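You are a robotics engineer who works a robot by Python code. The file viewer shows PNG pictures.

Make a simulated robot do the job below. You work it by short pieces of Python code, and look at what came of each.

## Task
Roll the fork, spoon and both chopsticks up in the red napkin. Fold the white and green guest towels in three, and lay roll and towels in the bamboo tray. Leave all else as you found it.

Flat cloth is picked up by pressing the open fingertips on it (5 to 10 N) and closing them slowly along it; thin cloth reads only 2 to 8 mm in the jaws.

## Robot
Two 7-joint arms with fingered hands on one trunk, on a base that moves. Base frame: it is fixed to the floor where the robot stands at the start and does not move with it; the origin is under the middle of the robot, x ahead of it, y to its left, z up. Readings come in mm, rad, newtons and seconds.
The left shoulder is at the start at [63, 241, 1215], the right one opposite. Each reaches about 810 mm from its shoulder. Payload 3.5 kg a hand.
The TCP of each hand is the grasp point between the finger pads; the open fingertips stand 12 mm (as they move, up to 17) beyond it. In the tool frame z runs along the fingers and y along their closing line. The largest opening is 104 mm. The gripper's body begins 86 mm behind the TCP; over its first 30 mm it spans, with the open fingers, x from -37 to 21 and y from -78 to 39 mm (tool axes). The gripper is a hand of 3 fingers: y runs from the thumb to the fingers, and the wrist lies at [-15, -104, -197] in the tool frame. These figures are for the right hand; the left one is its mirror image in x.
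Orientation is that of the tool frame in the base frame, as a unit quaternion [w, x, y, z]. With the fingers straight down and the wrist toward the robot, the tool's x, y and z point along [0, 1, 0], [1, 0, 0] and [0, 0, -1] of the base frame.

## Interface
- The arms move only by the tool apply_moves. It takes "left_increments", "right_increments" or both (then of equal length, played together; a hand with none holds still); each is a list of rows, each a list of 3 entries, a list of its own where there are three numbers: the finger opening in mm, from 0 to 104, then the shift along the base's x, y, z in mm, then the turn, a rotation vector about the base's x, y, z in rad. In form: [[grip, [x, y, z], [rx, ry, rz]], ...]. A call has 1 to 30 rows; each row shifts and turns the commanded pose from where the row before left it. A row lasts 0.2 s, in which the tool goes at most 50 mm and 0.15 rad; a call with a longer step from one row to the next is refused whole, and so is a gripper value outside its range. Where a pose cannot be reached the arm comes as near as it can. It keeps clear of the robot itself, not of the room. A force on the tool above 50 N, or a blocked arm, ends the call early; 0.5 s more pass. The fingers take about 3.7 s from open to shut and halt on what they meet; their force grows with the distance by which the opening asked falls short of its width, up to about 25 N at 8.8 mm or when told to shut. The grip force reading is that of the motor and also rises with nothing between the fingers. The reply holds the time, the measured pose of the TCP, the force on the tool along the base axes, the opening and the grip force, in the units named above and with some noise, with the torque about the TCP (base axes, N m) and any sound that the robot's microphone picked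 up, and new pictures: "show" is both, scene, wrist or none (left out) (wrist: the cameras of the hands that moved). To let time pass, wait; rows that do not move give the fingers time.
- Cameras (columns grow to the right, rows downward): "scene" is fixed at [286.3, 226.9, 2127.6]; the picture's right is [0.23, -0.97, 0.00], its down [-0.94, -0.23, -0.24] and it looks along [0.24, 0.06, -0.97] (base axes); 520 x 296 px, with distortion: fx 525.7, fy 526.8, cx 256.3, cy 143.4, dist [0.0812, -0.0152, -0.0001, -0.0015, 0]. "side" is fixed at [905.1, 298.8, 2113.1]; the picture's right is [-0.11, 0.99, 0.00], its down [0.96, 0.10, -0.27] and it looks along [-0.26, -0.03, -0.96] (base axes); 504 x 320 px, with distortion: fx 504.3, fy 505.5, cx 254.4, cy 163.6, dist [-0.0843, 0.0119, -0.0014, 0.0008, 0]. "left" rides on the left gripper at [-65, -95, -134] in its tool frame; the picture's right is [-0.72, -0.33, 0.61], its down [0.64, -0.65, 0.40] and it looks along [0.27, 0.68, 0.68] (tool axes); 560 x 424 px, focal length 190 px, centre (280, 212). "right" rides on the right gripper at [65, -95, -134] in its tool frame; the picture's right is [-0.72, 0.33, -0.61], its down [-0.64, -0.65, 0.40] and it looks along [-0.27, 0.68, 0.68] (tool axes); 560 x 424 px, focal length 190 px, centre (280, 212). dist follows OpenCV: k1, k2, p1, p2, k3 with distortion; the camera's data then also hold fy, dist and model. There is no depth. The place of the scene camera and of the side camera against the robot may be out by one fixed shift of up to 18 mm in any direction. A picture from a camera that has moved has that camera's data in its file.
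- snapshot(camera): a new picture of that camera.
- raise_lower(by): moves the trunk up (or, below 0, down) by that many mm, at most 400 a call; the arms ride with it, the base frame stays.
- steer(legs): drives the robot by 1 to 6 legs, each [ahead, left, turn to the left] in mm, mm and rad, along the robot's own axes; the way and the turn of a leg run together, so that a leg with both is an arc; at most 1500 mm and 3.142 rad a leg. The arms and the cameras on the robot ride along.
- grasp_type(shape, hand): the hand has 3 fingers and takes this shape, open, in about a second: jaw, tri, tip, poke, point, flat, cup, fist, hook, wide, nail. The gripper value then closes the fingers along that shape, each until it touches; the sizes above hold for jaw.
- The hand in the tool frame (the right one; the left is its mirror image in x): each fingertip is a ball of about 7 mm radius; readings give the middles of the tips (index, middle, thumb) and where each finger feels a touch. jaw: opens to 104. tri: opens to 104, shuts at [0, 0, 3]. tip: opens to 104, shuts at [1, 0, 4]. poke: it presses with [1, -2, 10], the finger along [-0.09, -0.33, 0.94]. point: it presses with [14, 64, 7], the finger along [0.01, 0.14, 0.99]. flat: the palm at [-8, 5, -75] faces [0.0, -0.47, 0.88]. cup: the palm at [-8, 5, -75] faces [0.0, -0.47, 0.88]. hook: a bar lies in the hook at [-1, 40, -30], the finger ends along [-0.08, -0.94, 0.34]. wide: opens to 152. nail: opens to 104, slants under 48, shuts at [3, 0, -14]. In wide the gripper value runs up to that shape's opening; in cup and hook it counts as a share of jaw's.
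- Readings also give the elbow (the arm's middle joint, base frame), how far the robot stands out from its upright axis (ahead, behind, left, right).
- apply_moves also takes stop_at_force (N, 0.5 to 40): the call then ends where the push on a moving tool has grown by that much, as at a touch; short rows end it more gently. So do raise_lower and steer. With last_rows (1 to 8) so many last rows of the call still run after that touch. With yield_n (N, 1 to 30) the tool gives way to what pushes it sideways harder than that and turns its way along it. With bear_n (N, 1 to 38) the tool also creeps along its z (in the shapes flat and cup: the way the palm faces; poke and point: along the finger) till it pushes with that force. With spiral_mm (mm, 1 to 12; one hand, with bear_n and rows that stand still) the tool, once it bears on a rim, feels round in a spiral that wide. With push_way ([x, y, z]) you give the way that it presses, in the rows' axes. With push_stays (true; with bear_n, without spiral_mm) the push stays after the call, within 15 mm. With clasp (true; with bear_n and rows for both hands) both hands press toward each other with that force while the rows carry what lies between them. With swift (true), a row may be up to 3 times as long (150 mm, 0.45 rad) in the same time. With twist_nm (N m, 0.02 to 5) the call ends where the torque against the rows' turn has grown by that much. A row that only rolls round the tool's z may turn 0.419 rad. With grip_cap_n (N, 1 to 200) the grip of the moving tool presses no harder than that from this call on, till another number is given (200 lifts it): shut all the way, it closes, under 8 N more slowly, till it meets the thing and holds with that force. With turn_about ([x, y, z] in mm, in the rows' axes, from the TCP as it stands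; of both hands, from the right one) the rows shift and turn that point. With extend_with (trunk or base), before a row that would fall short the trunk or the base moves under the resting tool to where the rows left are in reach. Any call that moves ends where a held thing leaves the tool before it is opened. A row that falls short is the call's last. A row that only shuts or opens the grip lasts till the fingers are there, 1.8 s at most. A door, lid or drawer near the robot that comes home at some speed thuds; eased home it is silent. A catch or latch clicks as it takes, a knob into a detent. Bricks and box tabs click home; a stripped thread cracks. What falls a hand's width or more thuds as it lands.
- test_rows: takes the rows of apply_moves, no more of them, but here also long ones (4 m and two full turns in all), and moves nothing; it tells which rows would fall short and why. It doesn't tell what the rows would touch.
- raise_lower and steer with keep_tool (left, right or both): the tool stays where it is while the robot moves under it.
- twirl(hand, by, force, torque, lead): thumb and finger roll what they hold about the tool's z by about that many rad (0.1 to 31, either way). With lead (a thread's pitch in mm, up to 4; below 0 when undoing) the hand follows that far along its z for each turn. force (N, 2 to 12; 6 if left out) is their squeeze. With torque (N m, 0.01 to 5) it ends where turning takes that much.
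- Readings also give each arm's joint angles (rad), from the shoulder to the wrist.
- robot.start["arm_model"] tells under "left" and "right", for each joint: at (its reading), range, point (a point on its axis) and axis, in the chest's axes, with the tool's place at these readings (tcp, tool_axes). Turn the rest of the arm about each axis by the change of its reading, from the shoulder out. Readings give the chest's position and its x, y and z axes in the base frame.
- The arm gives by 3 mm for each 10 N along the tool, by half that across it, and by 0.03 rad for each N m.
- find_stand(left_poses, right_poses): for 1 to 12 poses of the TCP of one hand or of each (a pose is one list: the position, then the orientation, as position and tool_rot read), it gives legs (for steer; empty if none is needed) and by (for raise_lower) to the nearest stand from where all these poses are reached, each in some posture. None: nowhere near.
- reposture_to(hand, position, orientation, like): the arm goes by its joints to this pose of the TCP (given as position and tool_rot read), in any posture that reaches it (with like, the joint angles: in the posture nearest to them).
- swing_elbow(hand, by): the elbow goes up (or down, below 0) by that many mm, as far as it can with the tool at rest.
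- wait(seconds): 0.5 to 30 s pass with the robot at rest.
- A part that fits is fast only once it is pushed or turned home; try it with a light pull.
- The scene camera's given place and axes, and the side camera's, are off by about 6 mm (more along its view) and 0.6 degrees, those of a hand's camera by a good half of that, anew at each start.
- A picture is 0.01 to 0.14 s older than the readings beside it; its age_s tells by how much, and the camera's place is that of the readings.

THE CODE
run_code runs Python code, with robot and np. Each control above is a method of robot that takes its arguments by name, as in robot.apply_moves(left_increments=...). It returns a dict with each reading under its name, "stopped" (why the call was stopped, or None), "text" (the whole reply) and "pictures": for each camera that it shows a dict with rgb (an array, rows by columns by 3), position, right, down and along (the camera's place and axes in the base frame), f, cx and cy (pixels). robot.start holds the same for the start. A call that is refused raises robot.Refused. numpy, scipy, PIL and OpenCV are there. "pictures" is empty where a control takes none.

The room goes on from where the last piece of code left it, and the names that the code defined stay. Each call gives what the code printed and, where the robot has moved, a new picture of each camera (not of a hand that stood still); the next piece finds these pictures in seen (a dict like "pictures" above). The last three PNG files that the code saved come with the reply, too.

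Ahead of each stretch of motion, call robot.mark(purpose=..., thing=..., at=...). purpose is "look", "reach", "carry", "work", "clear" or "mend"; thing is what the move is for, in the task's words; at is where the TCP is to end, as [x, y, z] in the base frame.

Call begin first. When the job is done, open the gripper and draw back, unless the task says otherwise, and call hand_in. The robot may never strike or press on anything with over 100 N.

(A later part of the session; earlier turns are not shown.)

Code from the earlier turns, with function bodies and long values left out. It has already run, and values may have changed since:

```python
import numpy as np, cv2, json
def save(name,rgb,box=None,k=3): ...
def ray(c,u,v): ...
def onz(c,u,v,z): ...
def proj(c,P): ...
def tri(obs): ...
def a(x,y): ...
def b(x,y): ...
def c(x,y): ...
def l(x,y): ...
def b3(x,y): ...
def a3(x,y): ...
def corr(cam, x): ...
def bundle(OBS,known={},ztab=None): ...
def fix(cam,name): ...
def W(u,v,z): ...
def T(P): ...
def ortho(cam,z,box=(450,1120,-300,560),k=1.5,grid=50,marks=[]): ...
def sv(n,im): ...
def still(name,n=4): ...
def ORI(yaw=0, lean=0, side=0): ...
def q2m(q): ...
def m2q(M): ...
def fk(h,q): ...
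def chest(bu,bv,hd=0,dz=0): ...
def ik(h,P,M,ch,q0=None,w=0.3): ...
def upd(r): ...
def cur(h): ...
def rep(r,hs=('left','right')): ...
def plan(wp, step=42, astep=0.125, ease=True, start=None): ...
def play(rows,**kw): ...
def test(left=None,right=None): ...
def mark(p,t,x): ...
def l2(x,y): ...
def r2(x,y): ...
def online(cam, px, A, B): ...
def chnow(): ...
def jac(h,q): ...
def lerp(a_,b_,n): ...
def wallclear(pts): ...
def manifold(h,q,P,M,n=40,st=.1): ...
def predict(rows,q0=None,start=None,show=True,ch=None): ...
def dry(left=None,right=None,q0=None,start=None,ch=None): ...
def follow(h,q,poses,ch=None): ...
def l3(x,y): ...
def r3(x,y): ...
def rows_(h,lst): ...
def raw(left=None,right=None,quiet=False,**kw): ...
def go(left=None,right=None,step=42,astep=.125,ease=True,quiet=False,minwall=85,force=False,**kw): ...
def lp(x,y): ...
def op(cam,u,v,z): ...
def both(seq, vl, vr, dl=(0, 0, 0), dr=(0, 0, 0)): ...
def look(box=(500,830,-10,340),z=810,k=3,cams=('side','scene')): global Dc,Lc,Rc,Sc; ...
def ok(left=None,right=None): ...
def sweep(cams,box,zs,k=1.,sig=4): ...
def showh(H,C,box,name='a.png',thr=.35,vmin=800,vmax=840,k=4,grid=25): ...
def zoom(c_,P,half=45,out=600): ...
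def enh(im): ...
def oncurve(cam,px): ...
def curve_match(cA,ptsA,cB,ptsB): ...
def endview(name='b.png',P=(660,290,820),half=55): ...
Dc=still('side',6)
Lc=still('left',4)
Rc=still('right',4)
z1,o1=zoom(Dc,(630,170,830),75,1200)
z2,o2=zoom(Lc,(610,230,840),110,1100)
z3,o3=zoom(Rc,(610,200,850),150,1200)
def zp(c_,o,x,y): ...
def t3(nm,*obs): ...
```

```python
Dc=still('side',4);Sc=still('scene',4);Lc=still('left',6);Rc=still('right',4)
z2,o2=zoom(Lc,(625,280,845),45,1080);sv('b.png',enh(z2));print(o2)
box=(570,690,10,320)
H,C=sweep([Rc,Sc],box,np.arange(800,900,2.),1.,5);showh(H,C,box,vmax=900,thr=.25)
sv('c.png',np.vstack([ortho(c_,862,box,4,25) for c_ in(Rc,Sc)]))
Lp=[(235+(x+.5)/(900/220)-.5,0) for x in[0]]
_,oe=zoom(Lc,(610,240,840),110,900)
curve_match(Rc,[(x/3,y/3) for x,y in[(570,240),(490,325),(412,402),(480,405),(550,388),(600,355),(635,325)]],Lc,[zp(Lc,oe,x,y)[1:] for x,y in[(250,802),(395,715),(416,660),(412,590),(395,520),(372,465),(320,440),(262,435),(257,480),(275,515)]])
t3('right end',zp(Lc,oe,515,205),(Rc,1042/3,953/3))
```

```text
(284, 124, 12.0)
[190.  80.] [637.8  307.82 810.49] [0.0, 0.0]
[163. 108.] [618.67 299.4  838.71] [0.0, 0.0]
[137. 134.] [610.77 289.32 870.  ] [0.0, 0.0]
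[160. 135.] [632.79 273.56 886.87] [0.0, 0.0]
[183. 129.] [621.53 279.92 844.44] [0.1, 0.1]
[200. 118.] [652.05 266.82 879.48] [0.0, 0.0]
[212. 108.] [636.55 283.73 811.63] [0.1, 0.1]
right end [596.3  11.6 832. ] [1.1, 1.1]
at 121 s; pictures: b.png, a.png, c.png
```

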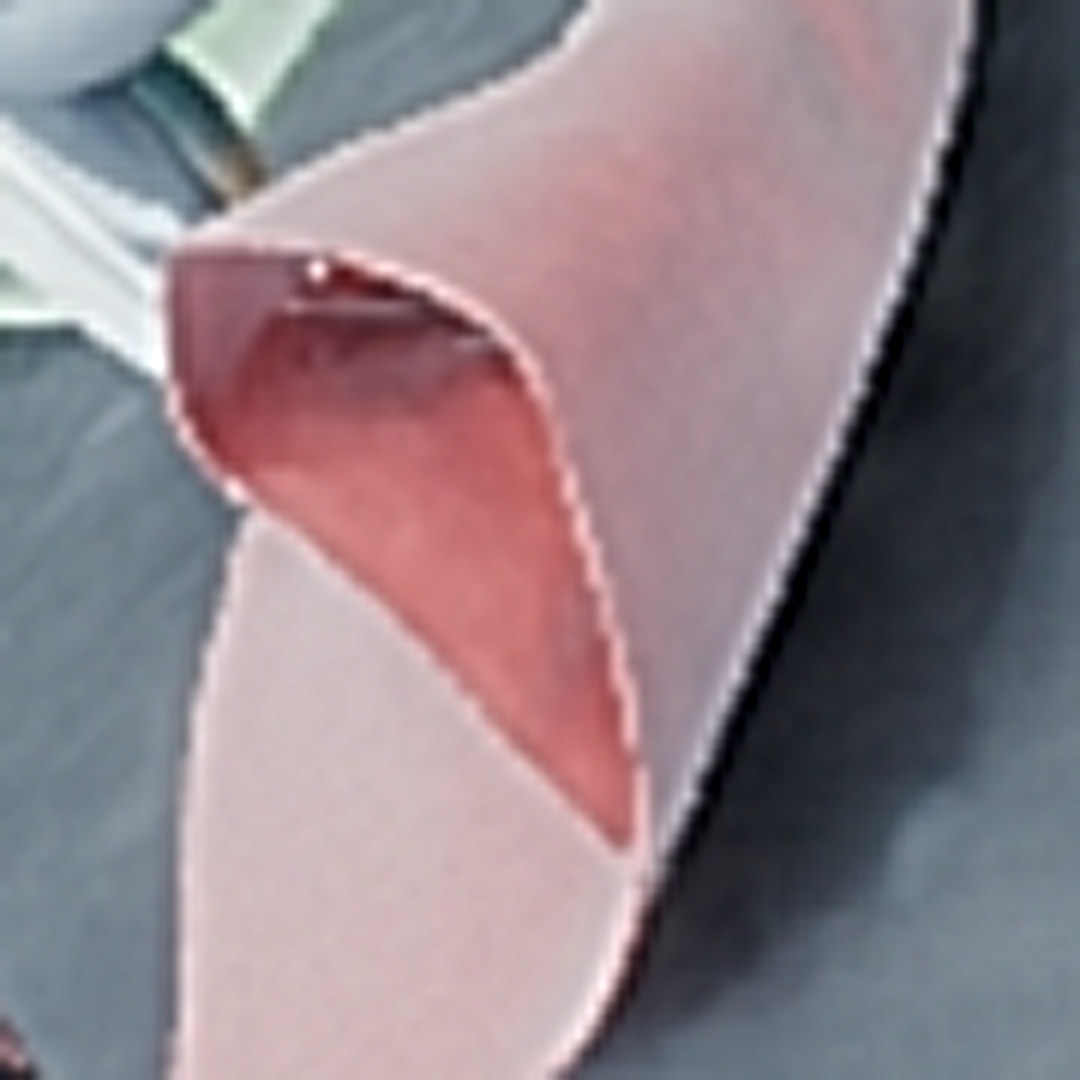

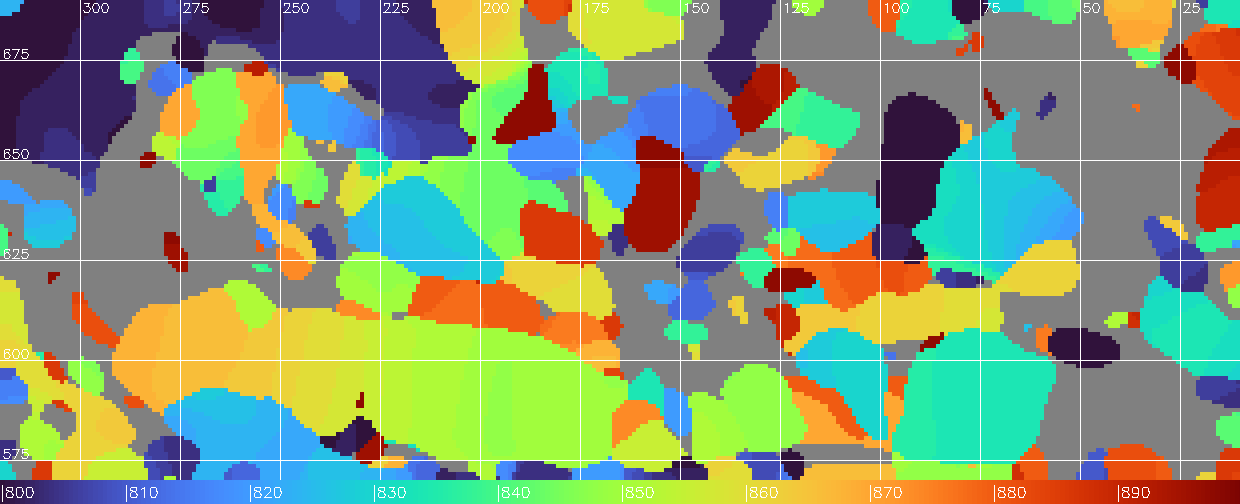

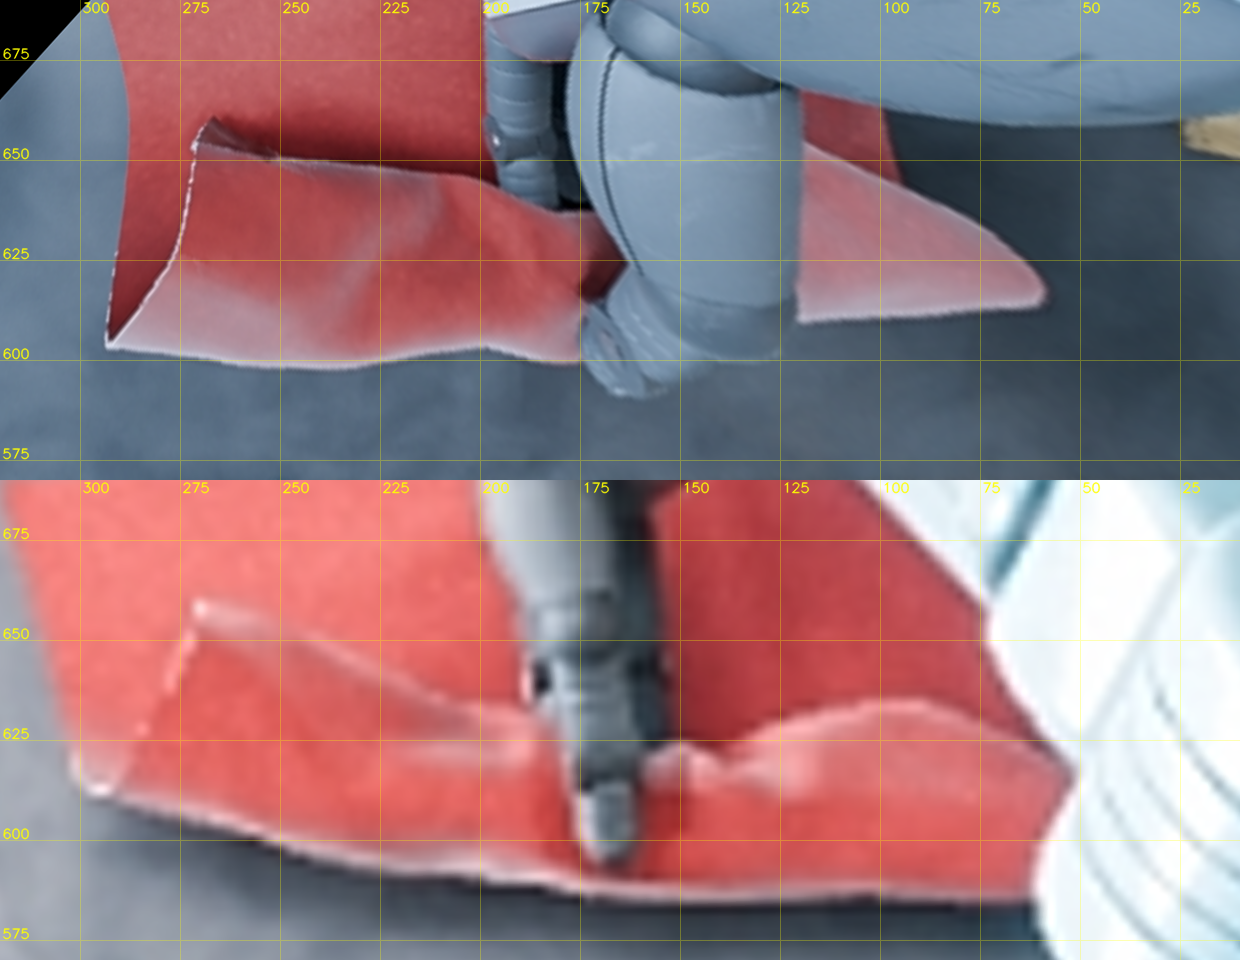

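```python
import inspect
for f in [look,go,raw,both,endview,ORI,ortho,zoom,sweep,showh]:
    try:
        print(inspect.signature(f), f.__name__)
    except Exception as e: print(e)
look((540,820,-20,380),815,3)
print(cur('left'),cur('right'))
```

```text
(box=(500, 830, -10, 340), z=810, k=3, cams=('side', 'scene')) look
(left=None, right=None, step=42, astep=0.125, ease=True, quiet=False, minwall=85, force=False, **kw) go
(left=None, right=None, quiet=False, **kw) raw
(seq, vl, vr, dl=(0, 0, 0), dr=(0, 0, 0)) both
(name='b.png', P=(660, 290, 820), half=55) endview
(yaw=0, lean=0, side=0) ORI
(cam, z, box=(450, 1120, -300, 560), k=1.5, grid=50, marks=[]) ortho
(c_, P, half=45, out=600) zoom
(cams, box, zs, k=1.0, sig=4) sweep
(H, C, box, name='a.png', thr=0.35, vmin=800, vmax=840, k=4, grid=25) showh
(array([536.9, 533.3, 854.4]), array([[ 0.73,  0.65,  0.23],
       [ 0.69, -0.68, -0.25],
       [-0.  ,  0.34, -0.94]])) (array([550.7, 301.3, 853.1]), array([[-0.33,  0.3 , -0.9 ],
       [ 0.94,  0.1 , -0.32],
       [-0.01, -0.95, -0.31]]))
at 121 s; pictures: b.png, c.png
```

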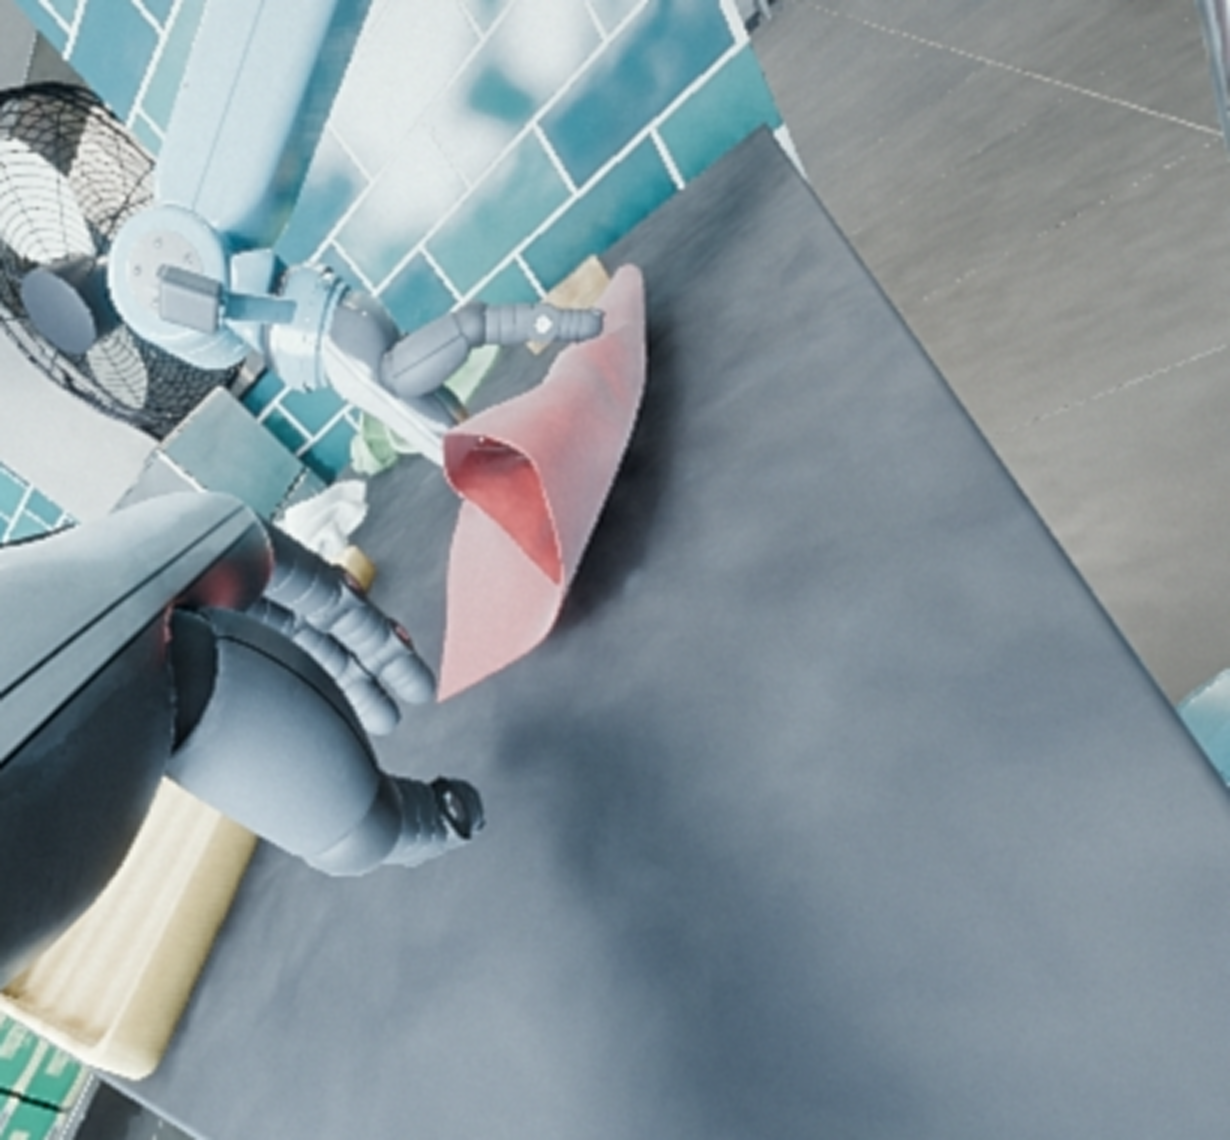

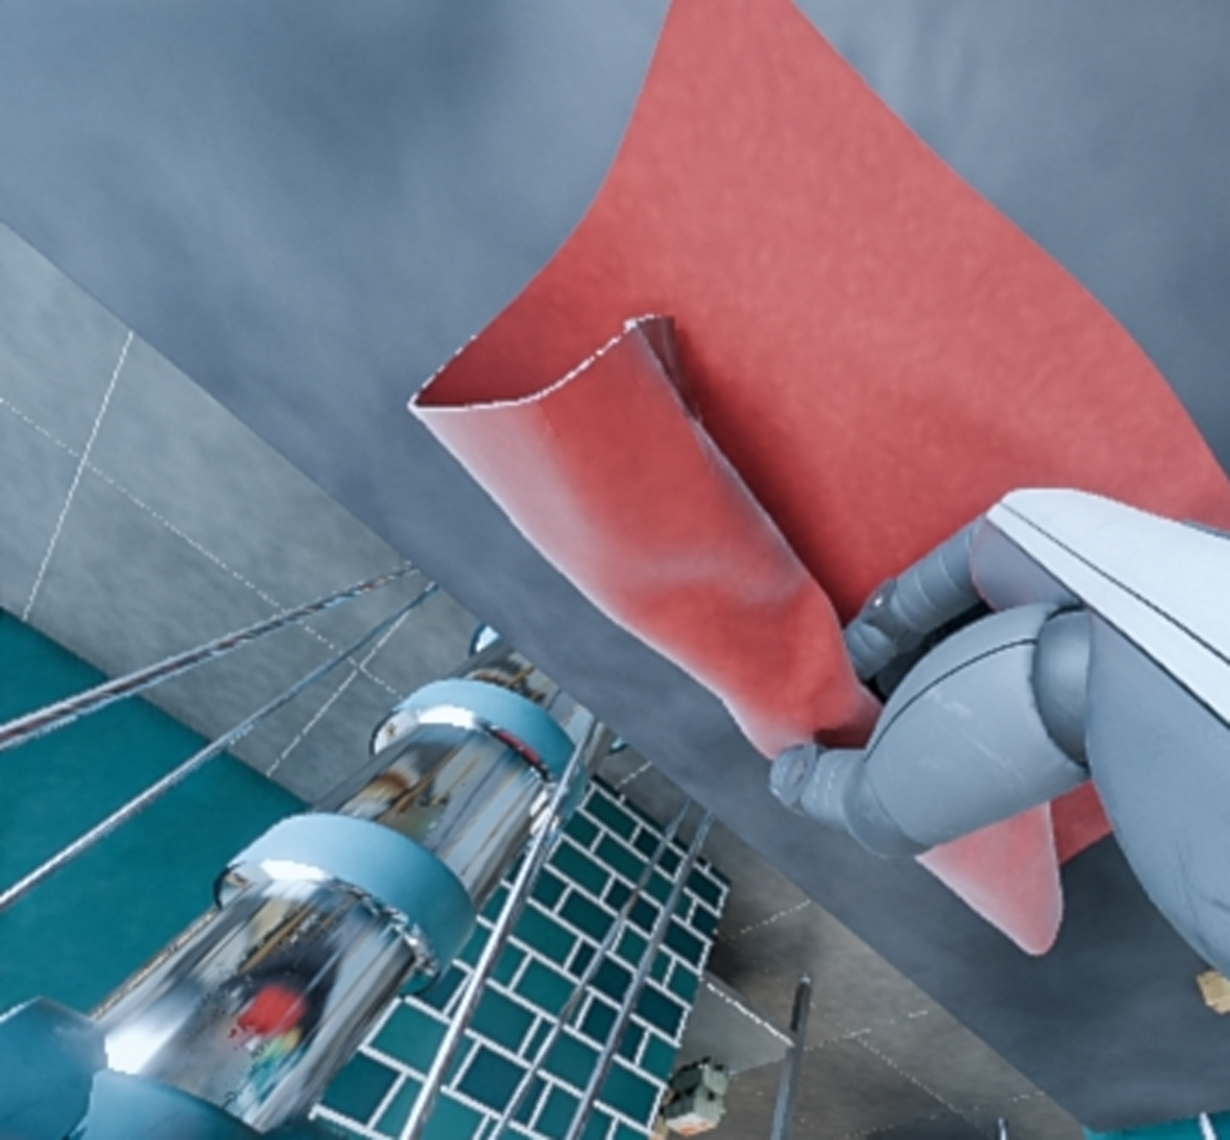

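```python
from PIL import Image
a=np.hstack([ortho(Dc,830,(520,820,-20,380),2.2,50),ortho(Sc,830,(520,820,-20,380),2.2,50)])
Image.fromarray(a).save('a2.png')
```

```text
at 121 s; pictures: a2.png
```

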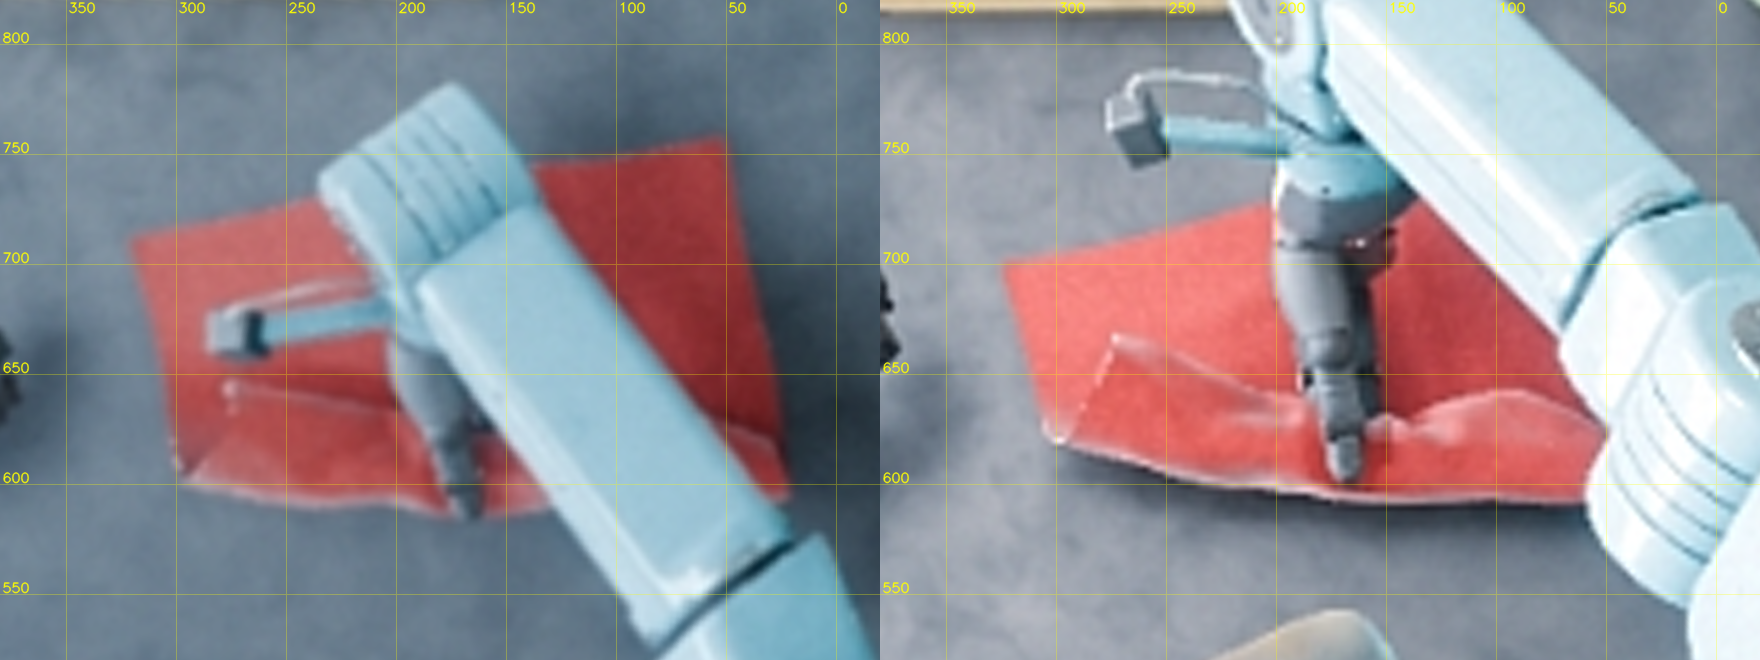

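```python
mark('work','red napkin',(583,166,826))
r=go(right=[((590,166,838),(10,58,0),None),((583,166,827),(11,40,0),None)],step=12,astep=.1)
look((520,820,-20,380),815,2.4)
endview('b.png',(600,290,830),70)
```

```text
pred right wall 147 err 0.2 minelbz 1078 minwrz 1018 lim j5 0.26 elb [ 513.  -91. 1078.] q [ 0.8   0.26 -1.33  1.55  0.81 -1.55  1.01]
t 123.2 stopped None
  right [583.4 165.5 826.9] ypr [10.9 40.   0.1] F [-0.6 -0.1  0.3] gap 11.8 gf 10.3 elb [ 519.  -94. 1085.] tips [[5.9, 9.9, 3.0], [-11.2, 10.6, 3.7], [0.5, -9.0, 1.1]]
  | right_touch: [[5.6, 4.0, 3.4], -, [0.6, -3.2, 1.4]]
  | right joints allow a turn about the tool's z of: [1.396, -1.745]
  | stops so far: 1
at 124 s; pictures: scene, right, side, a.png, c.png, b.png
```

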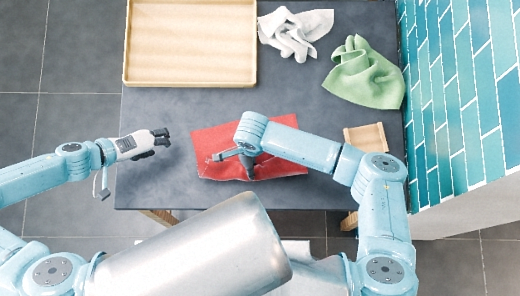

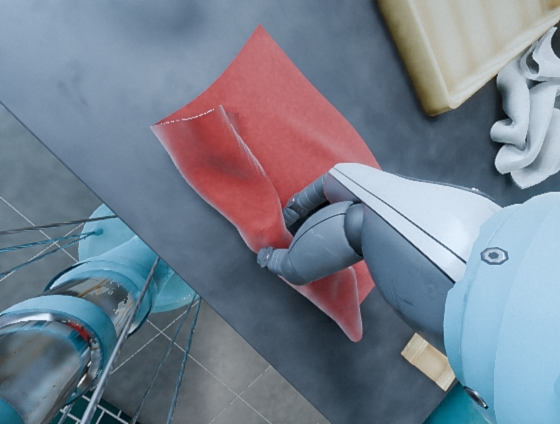

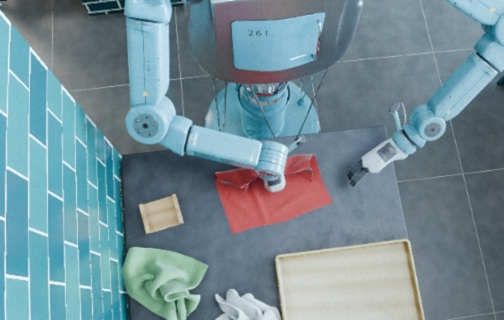

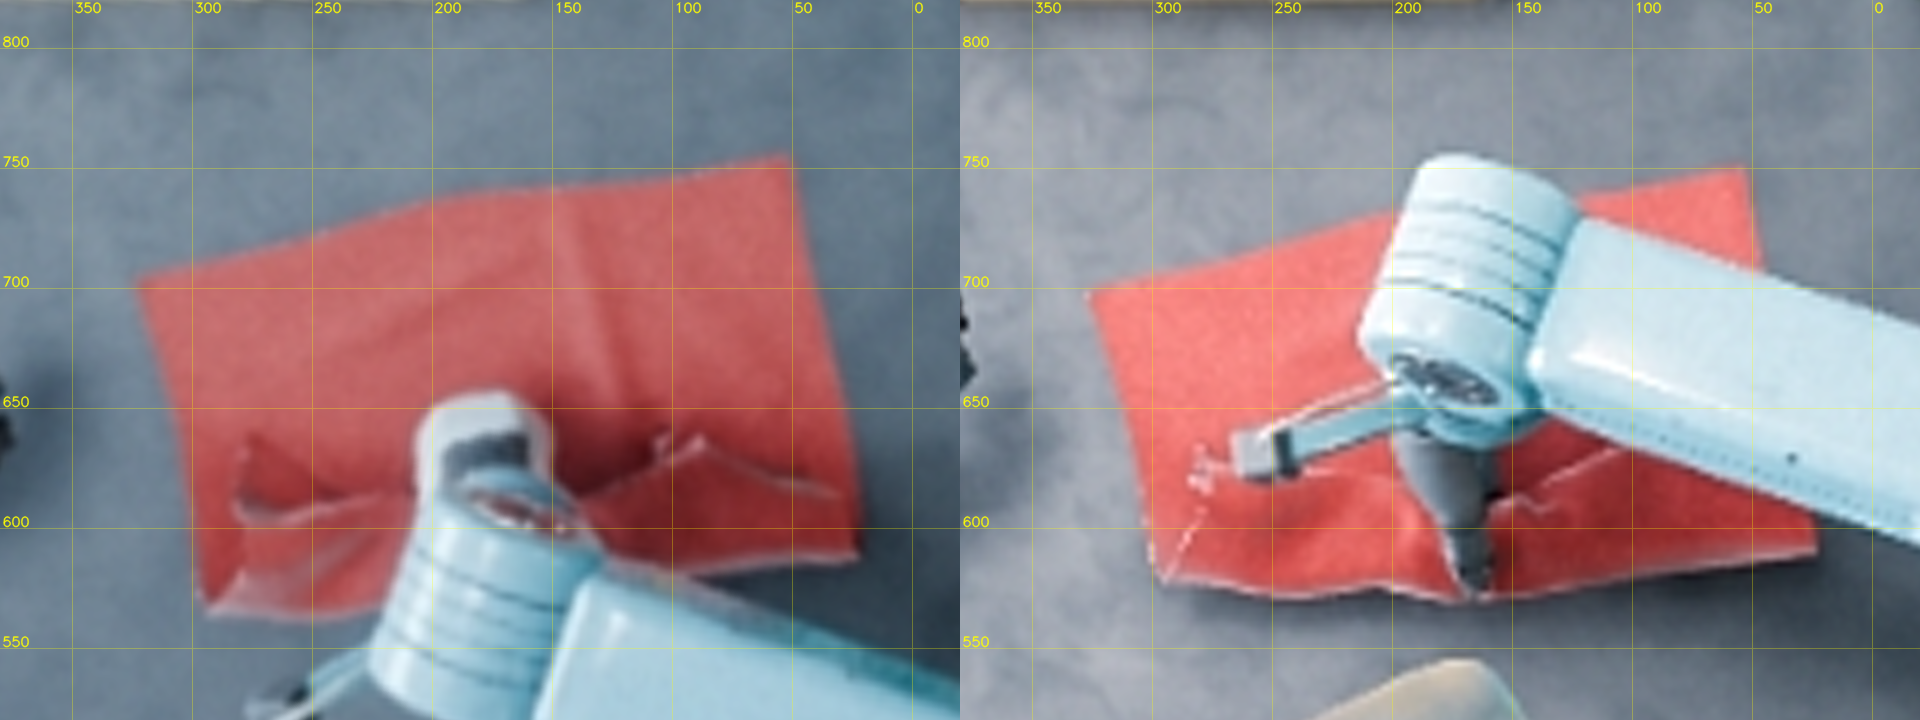

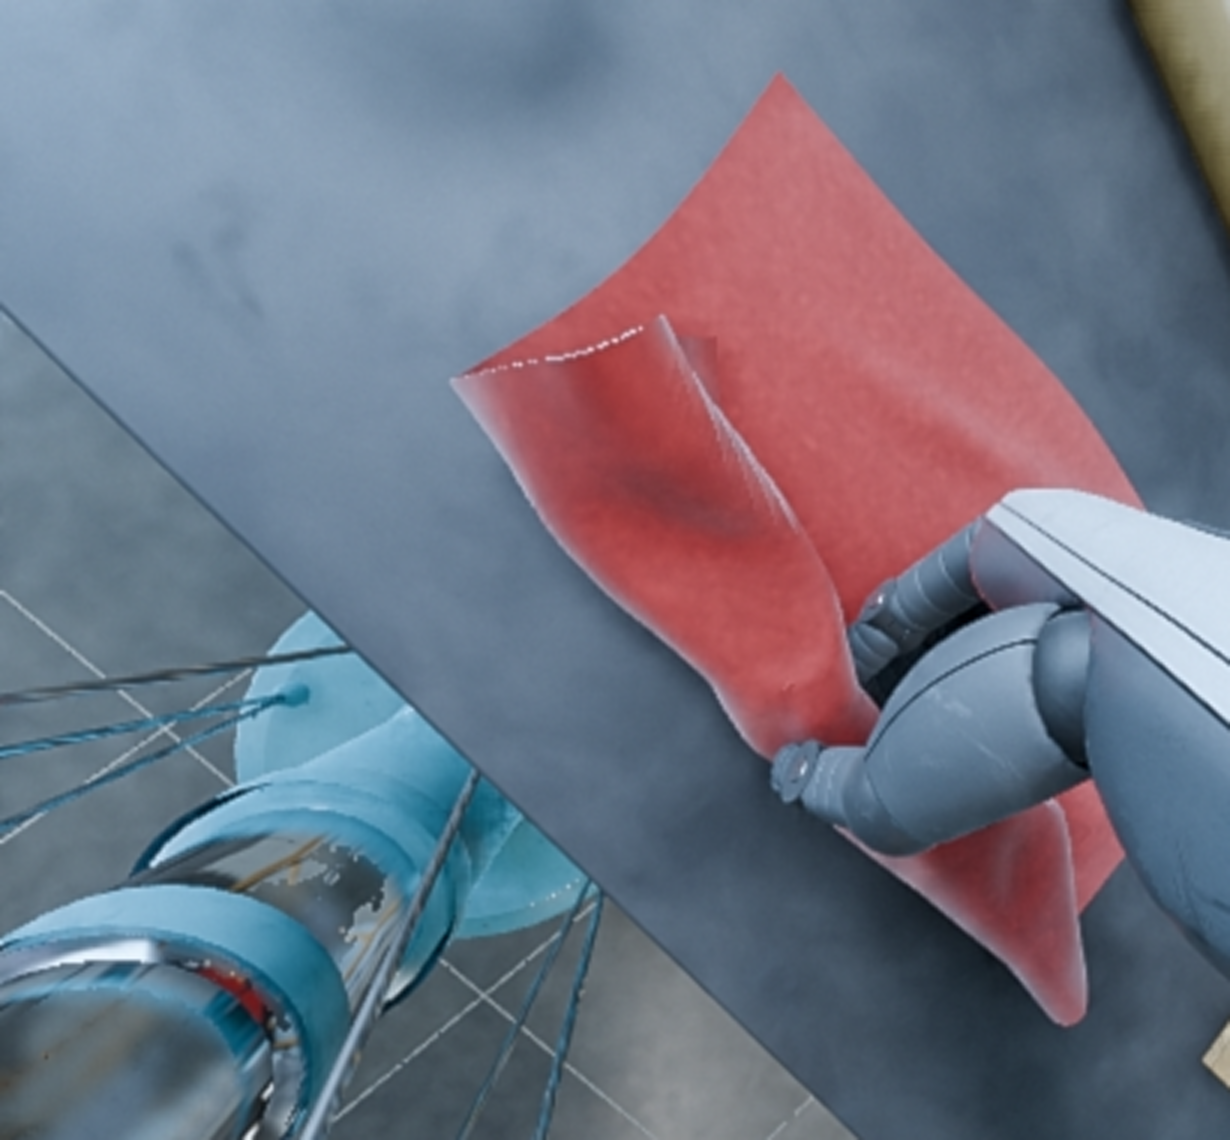

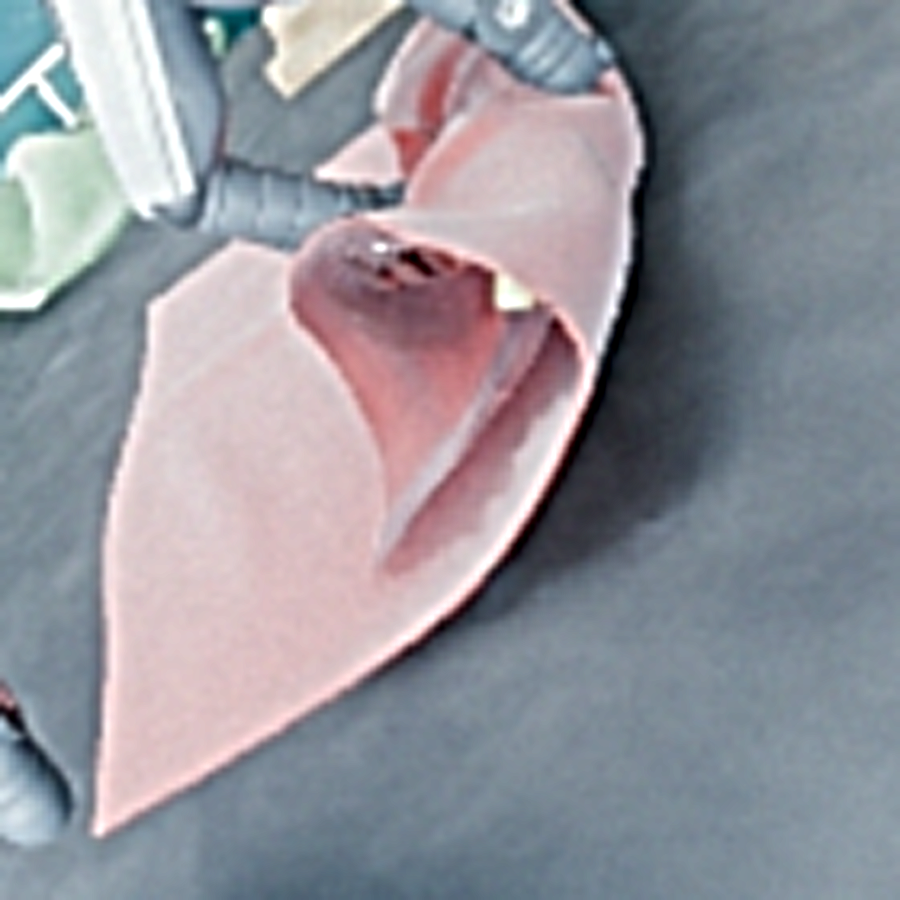

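```python
zl,ol=zoom(Lc,(600,290,830),70,900)
zr,orr=zoom(Rc,(610,280,840),60,900)
zd,od=zoom(Dc,(610,180,820),62,1200)
sv('a.png',enh(zd));sv('c.png',enh(zr))
print(ol,orr,od)
for nm,p in [('flapcorner',(378,575)),('farcorner',(98,835)),('edge_mid',(450,460)),('edge_in',(555,315)),('bend',(470,600))]:
    c_,x,y=zp(Lc,ol,*p);print(nm,T(onz(c_,x,y,802)).round(1))
```

```text
(284, 103, 6.428571428571429) (147, 51, 7.5) (212, 112, 9.67741935483871)
flapcorner [633.6 276.6 802. ]
farcorner [700.  326.4 802. ]
edge_mid [618.4 247.5 802. ]
edge_in [594.5 211.5 802. ]
bend [612.2 295.9 802. ]
at 124 s; pictures: a.png, c.png
```

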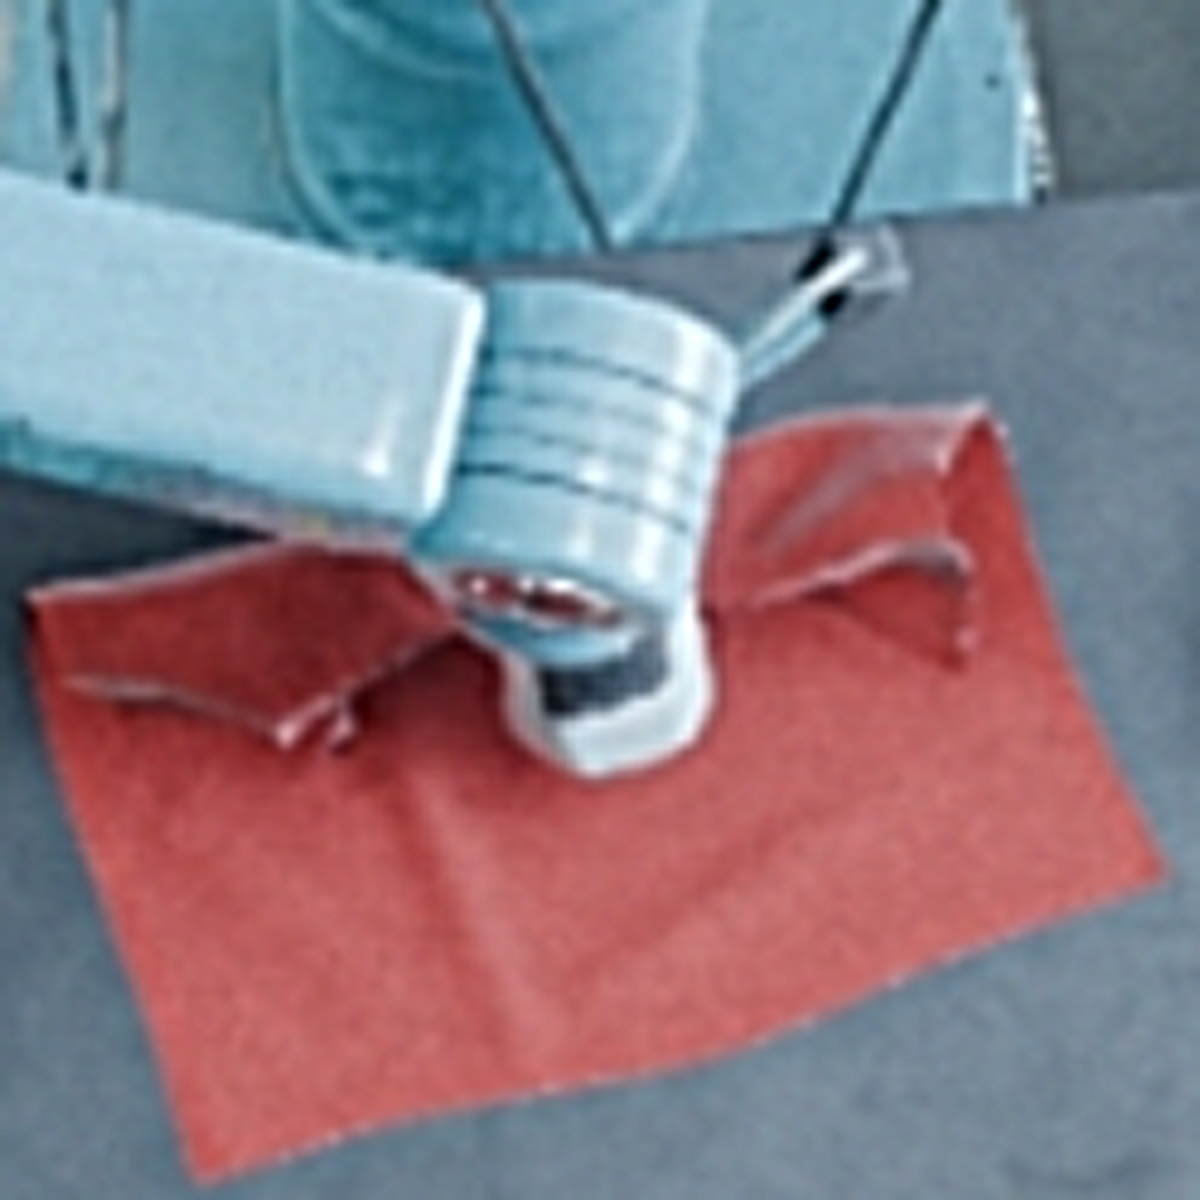

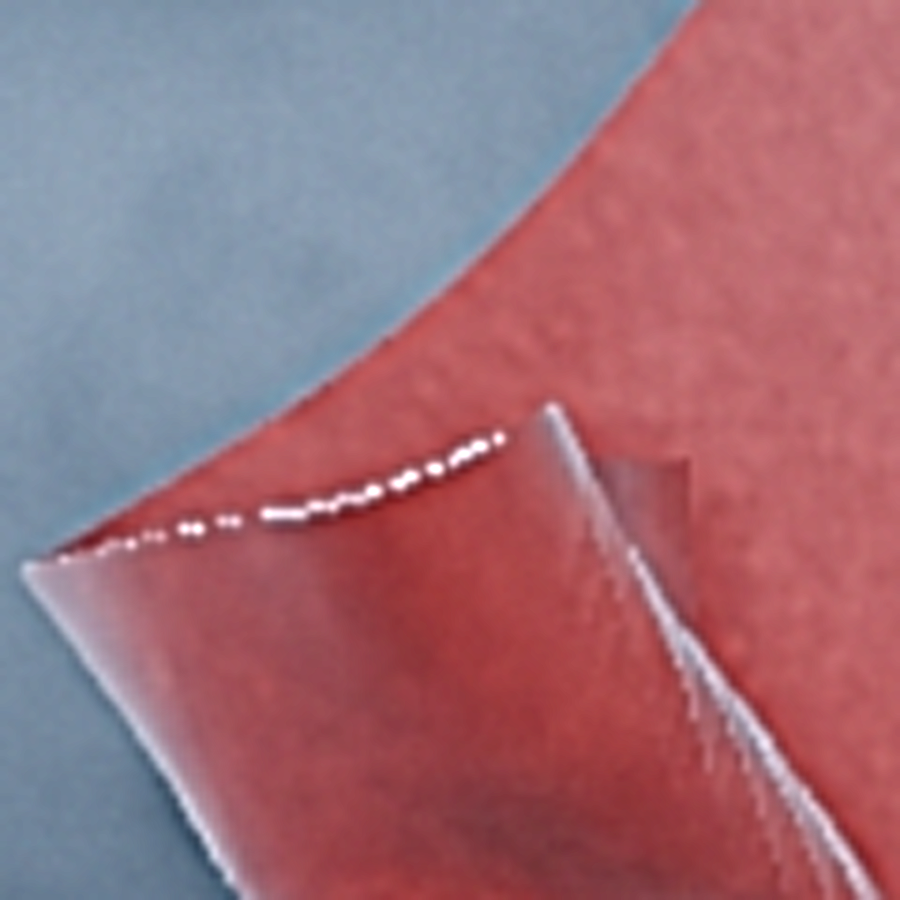

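```python
mark('work','red napkin',(594,167,818))
r=go(right=[((592,167,823),(10,32,0),None),((594,167,818),(10,16,0),None)],step=8,astep=.1)
look((520,820,-20,380),815,2.4)
endview('b.png',(600,290,830),70)
```

```text
pred right wall 110 err 0.3 minelbz 1073 minwrz 1037 lim j5 0.50 elb [ 494. -128. 1073.] q [ 0.76  0.39 -1.5   1.83  0.36 -1.41  1.3 ]
t 125.8 stopped None
  right [593.4 167.4 818.3] ypr [10.1 15.9 -0. ] F [-0.8 -0.2  0.4] gap 11.8 gf 10.2 elb [ 492. -128. 1071.] tips [[5.9, 9.9, 3.0], [-11.2, 10.6, 3.7], [0.1, -8.8, 0.9]]
  | right_touch: [[5.7, 3.2, 3.1], -, [-0.2, -3.3, 2.3]]
  | right joints allow a turn about the tool's z of: [2.269, -2.793]
  | stops so far: 1
at 126 s; pictures: scene, right, side, a.png, c.png, b.png
```

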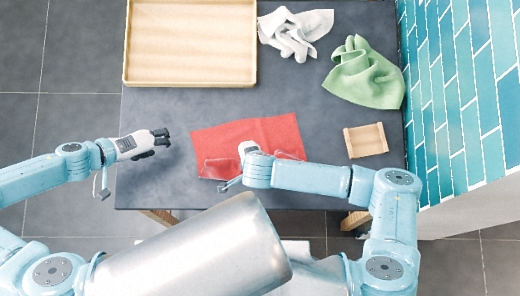

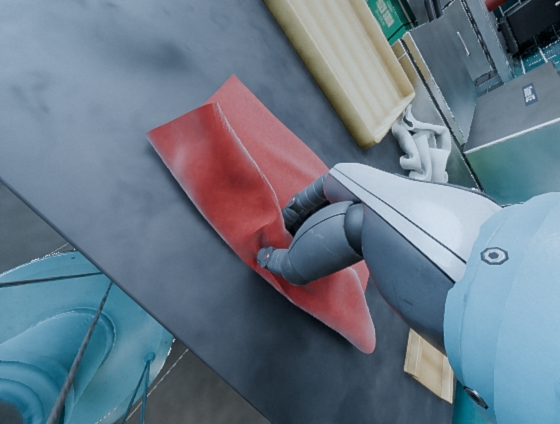

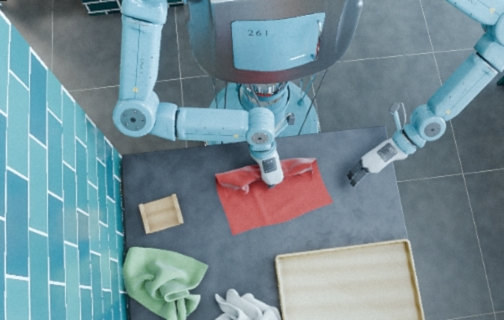

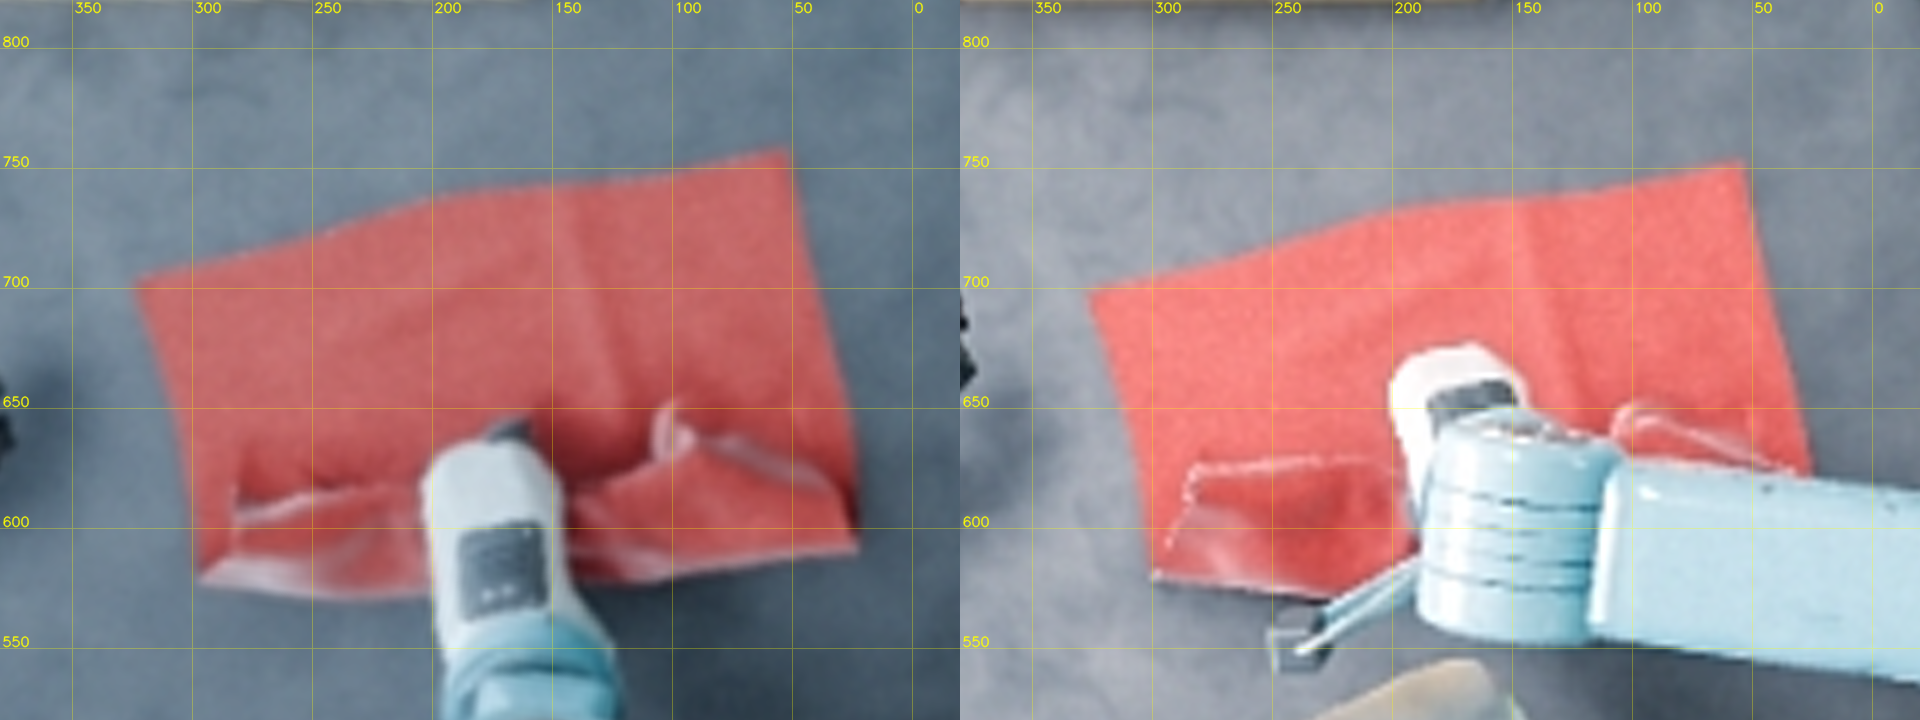

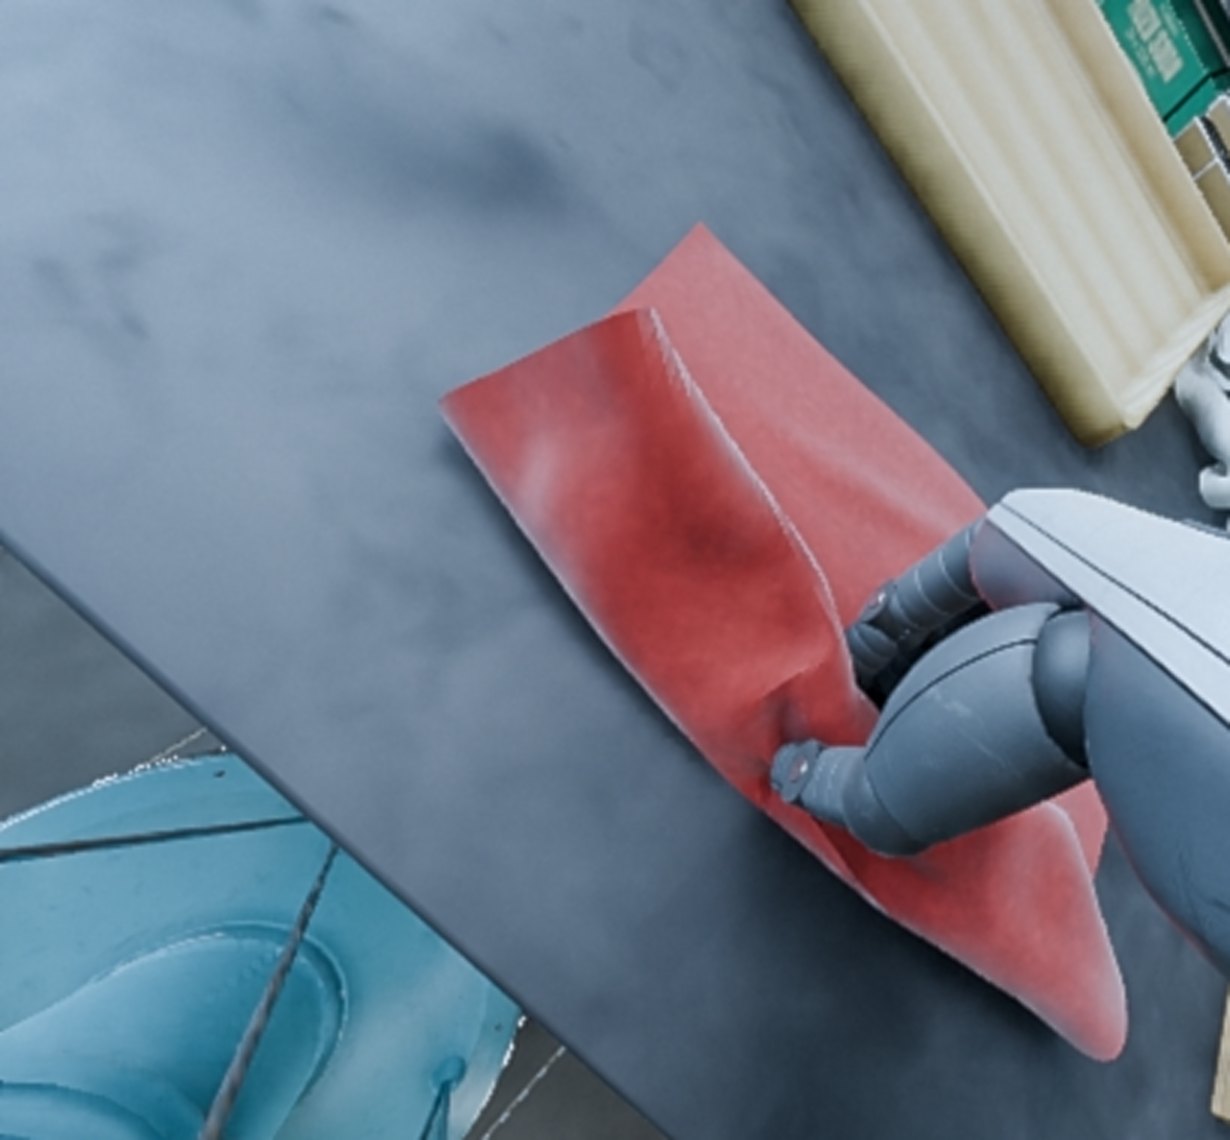

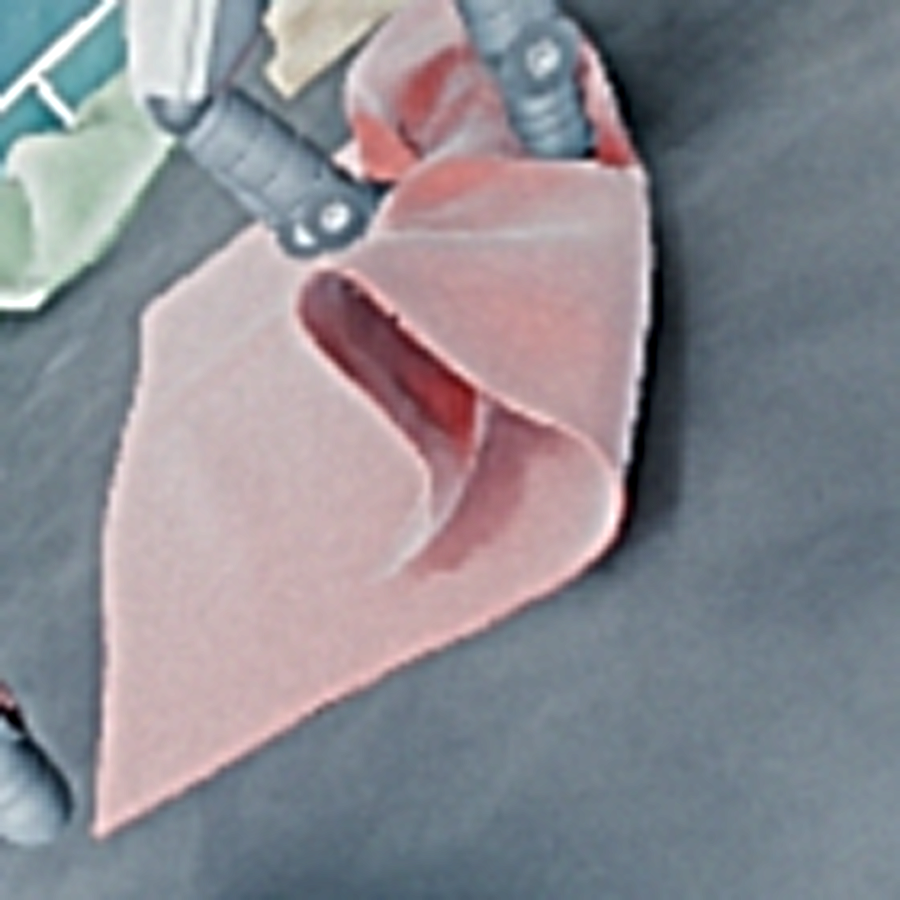

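```python
mark('clear','red napkin',(585,145,865))
r=go(right=[((594,167,818.5),(10,12,0),16),((594,167,819),(10,8,0),28),((594,167,821),(9,4,0),40),((592,164,845),(8,-4,2),50),((585,145,868),(6,-18,6),60)],step=14,astep=.1)
look((520,820,-20,380),815,2.4)
endview('b.png',(600,290,820),70)
```

```text
pred right wall 77 err 0.0 minelbz 1060 minwrz 1021 lim j3 0.37 elb [ 435. -184. 1061.] q [ 0.57  0.59 -1.67  2.14 -0.51 -1.42  1.65]
Traceback (most recent call last):
  File "code75", line 2, in <module>
    r=go(right=[((594,167,818.5),(10,12,0),16),((594,167,819),(10,8,0),28),((594,167,821),(9,4,0),40),((592,164,845),(8,-4,2),50),((585,145,868),(6,-18,6),60)],step=14,astep=.1)
  File "code24", line 7, in go
    if 'right' in pr and pr['right']['wall']<minwall: raise Exception('right arm too near the wall')
                                                      ^^^^^^^^^^^^^^^^^^^^^^^^^^^^^^^^^^^^^^^^^^^^^^
Exception: right arm too near the wall
at 126 s; pictures: none, as the robot has not moved
```

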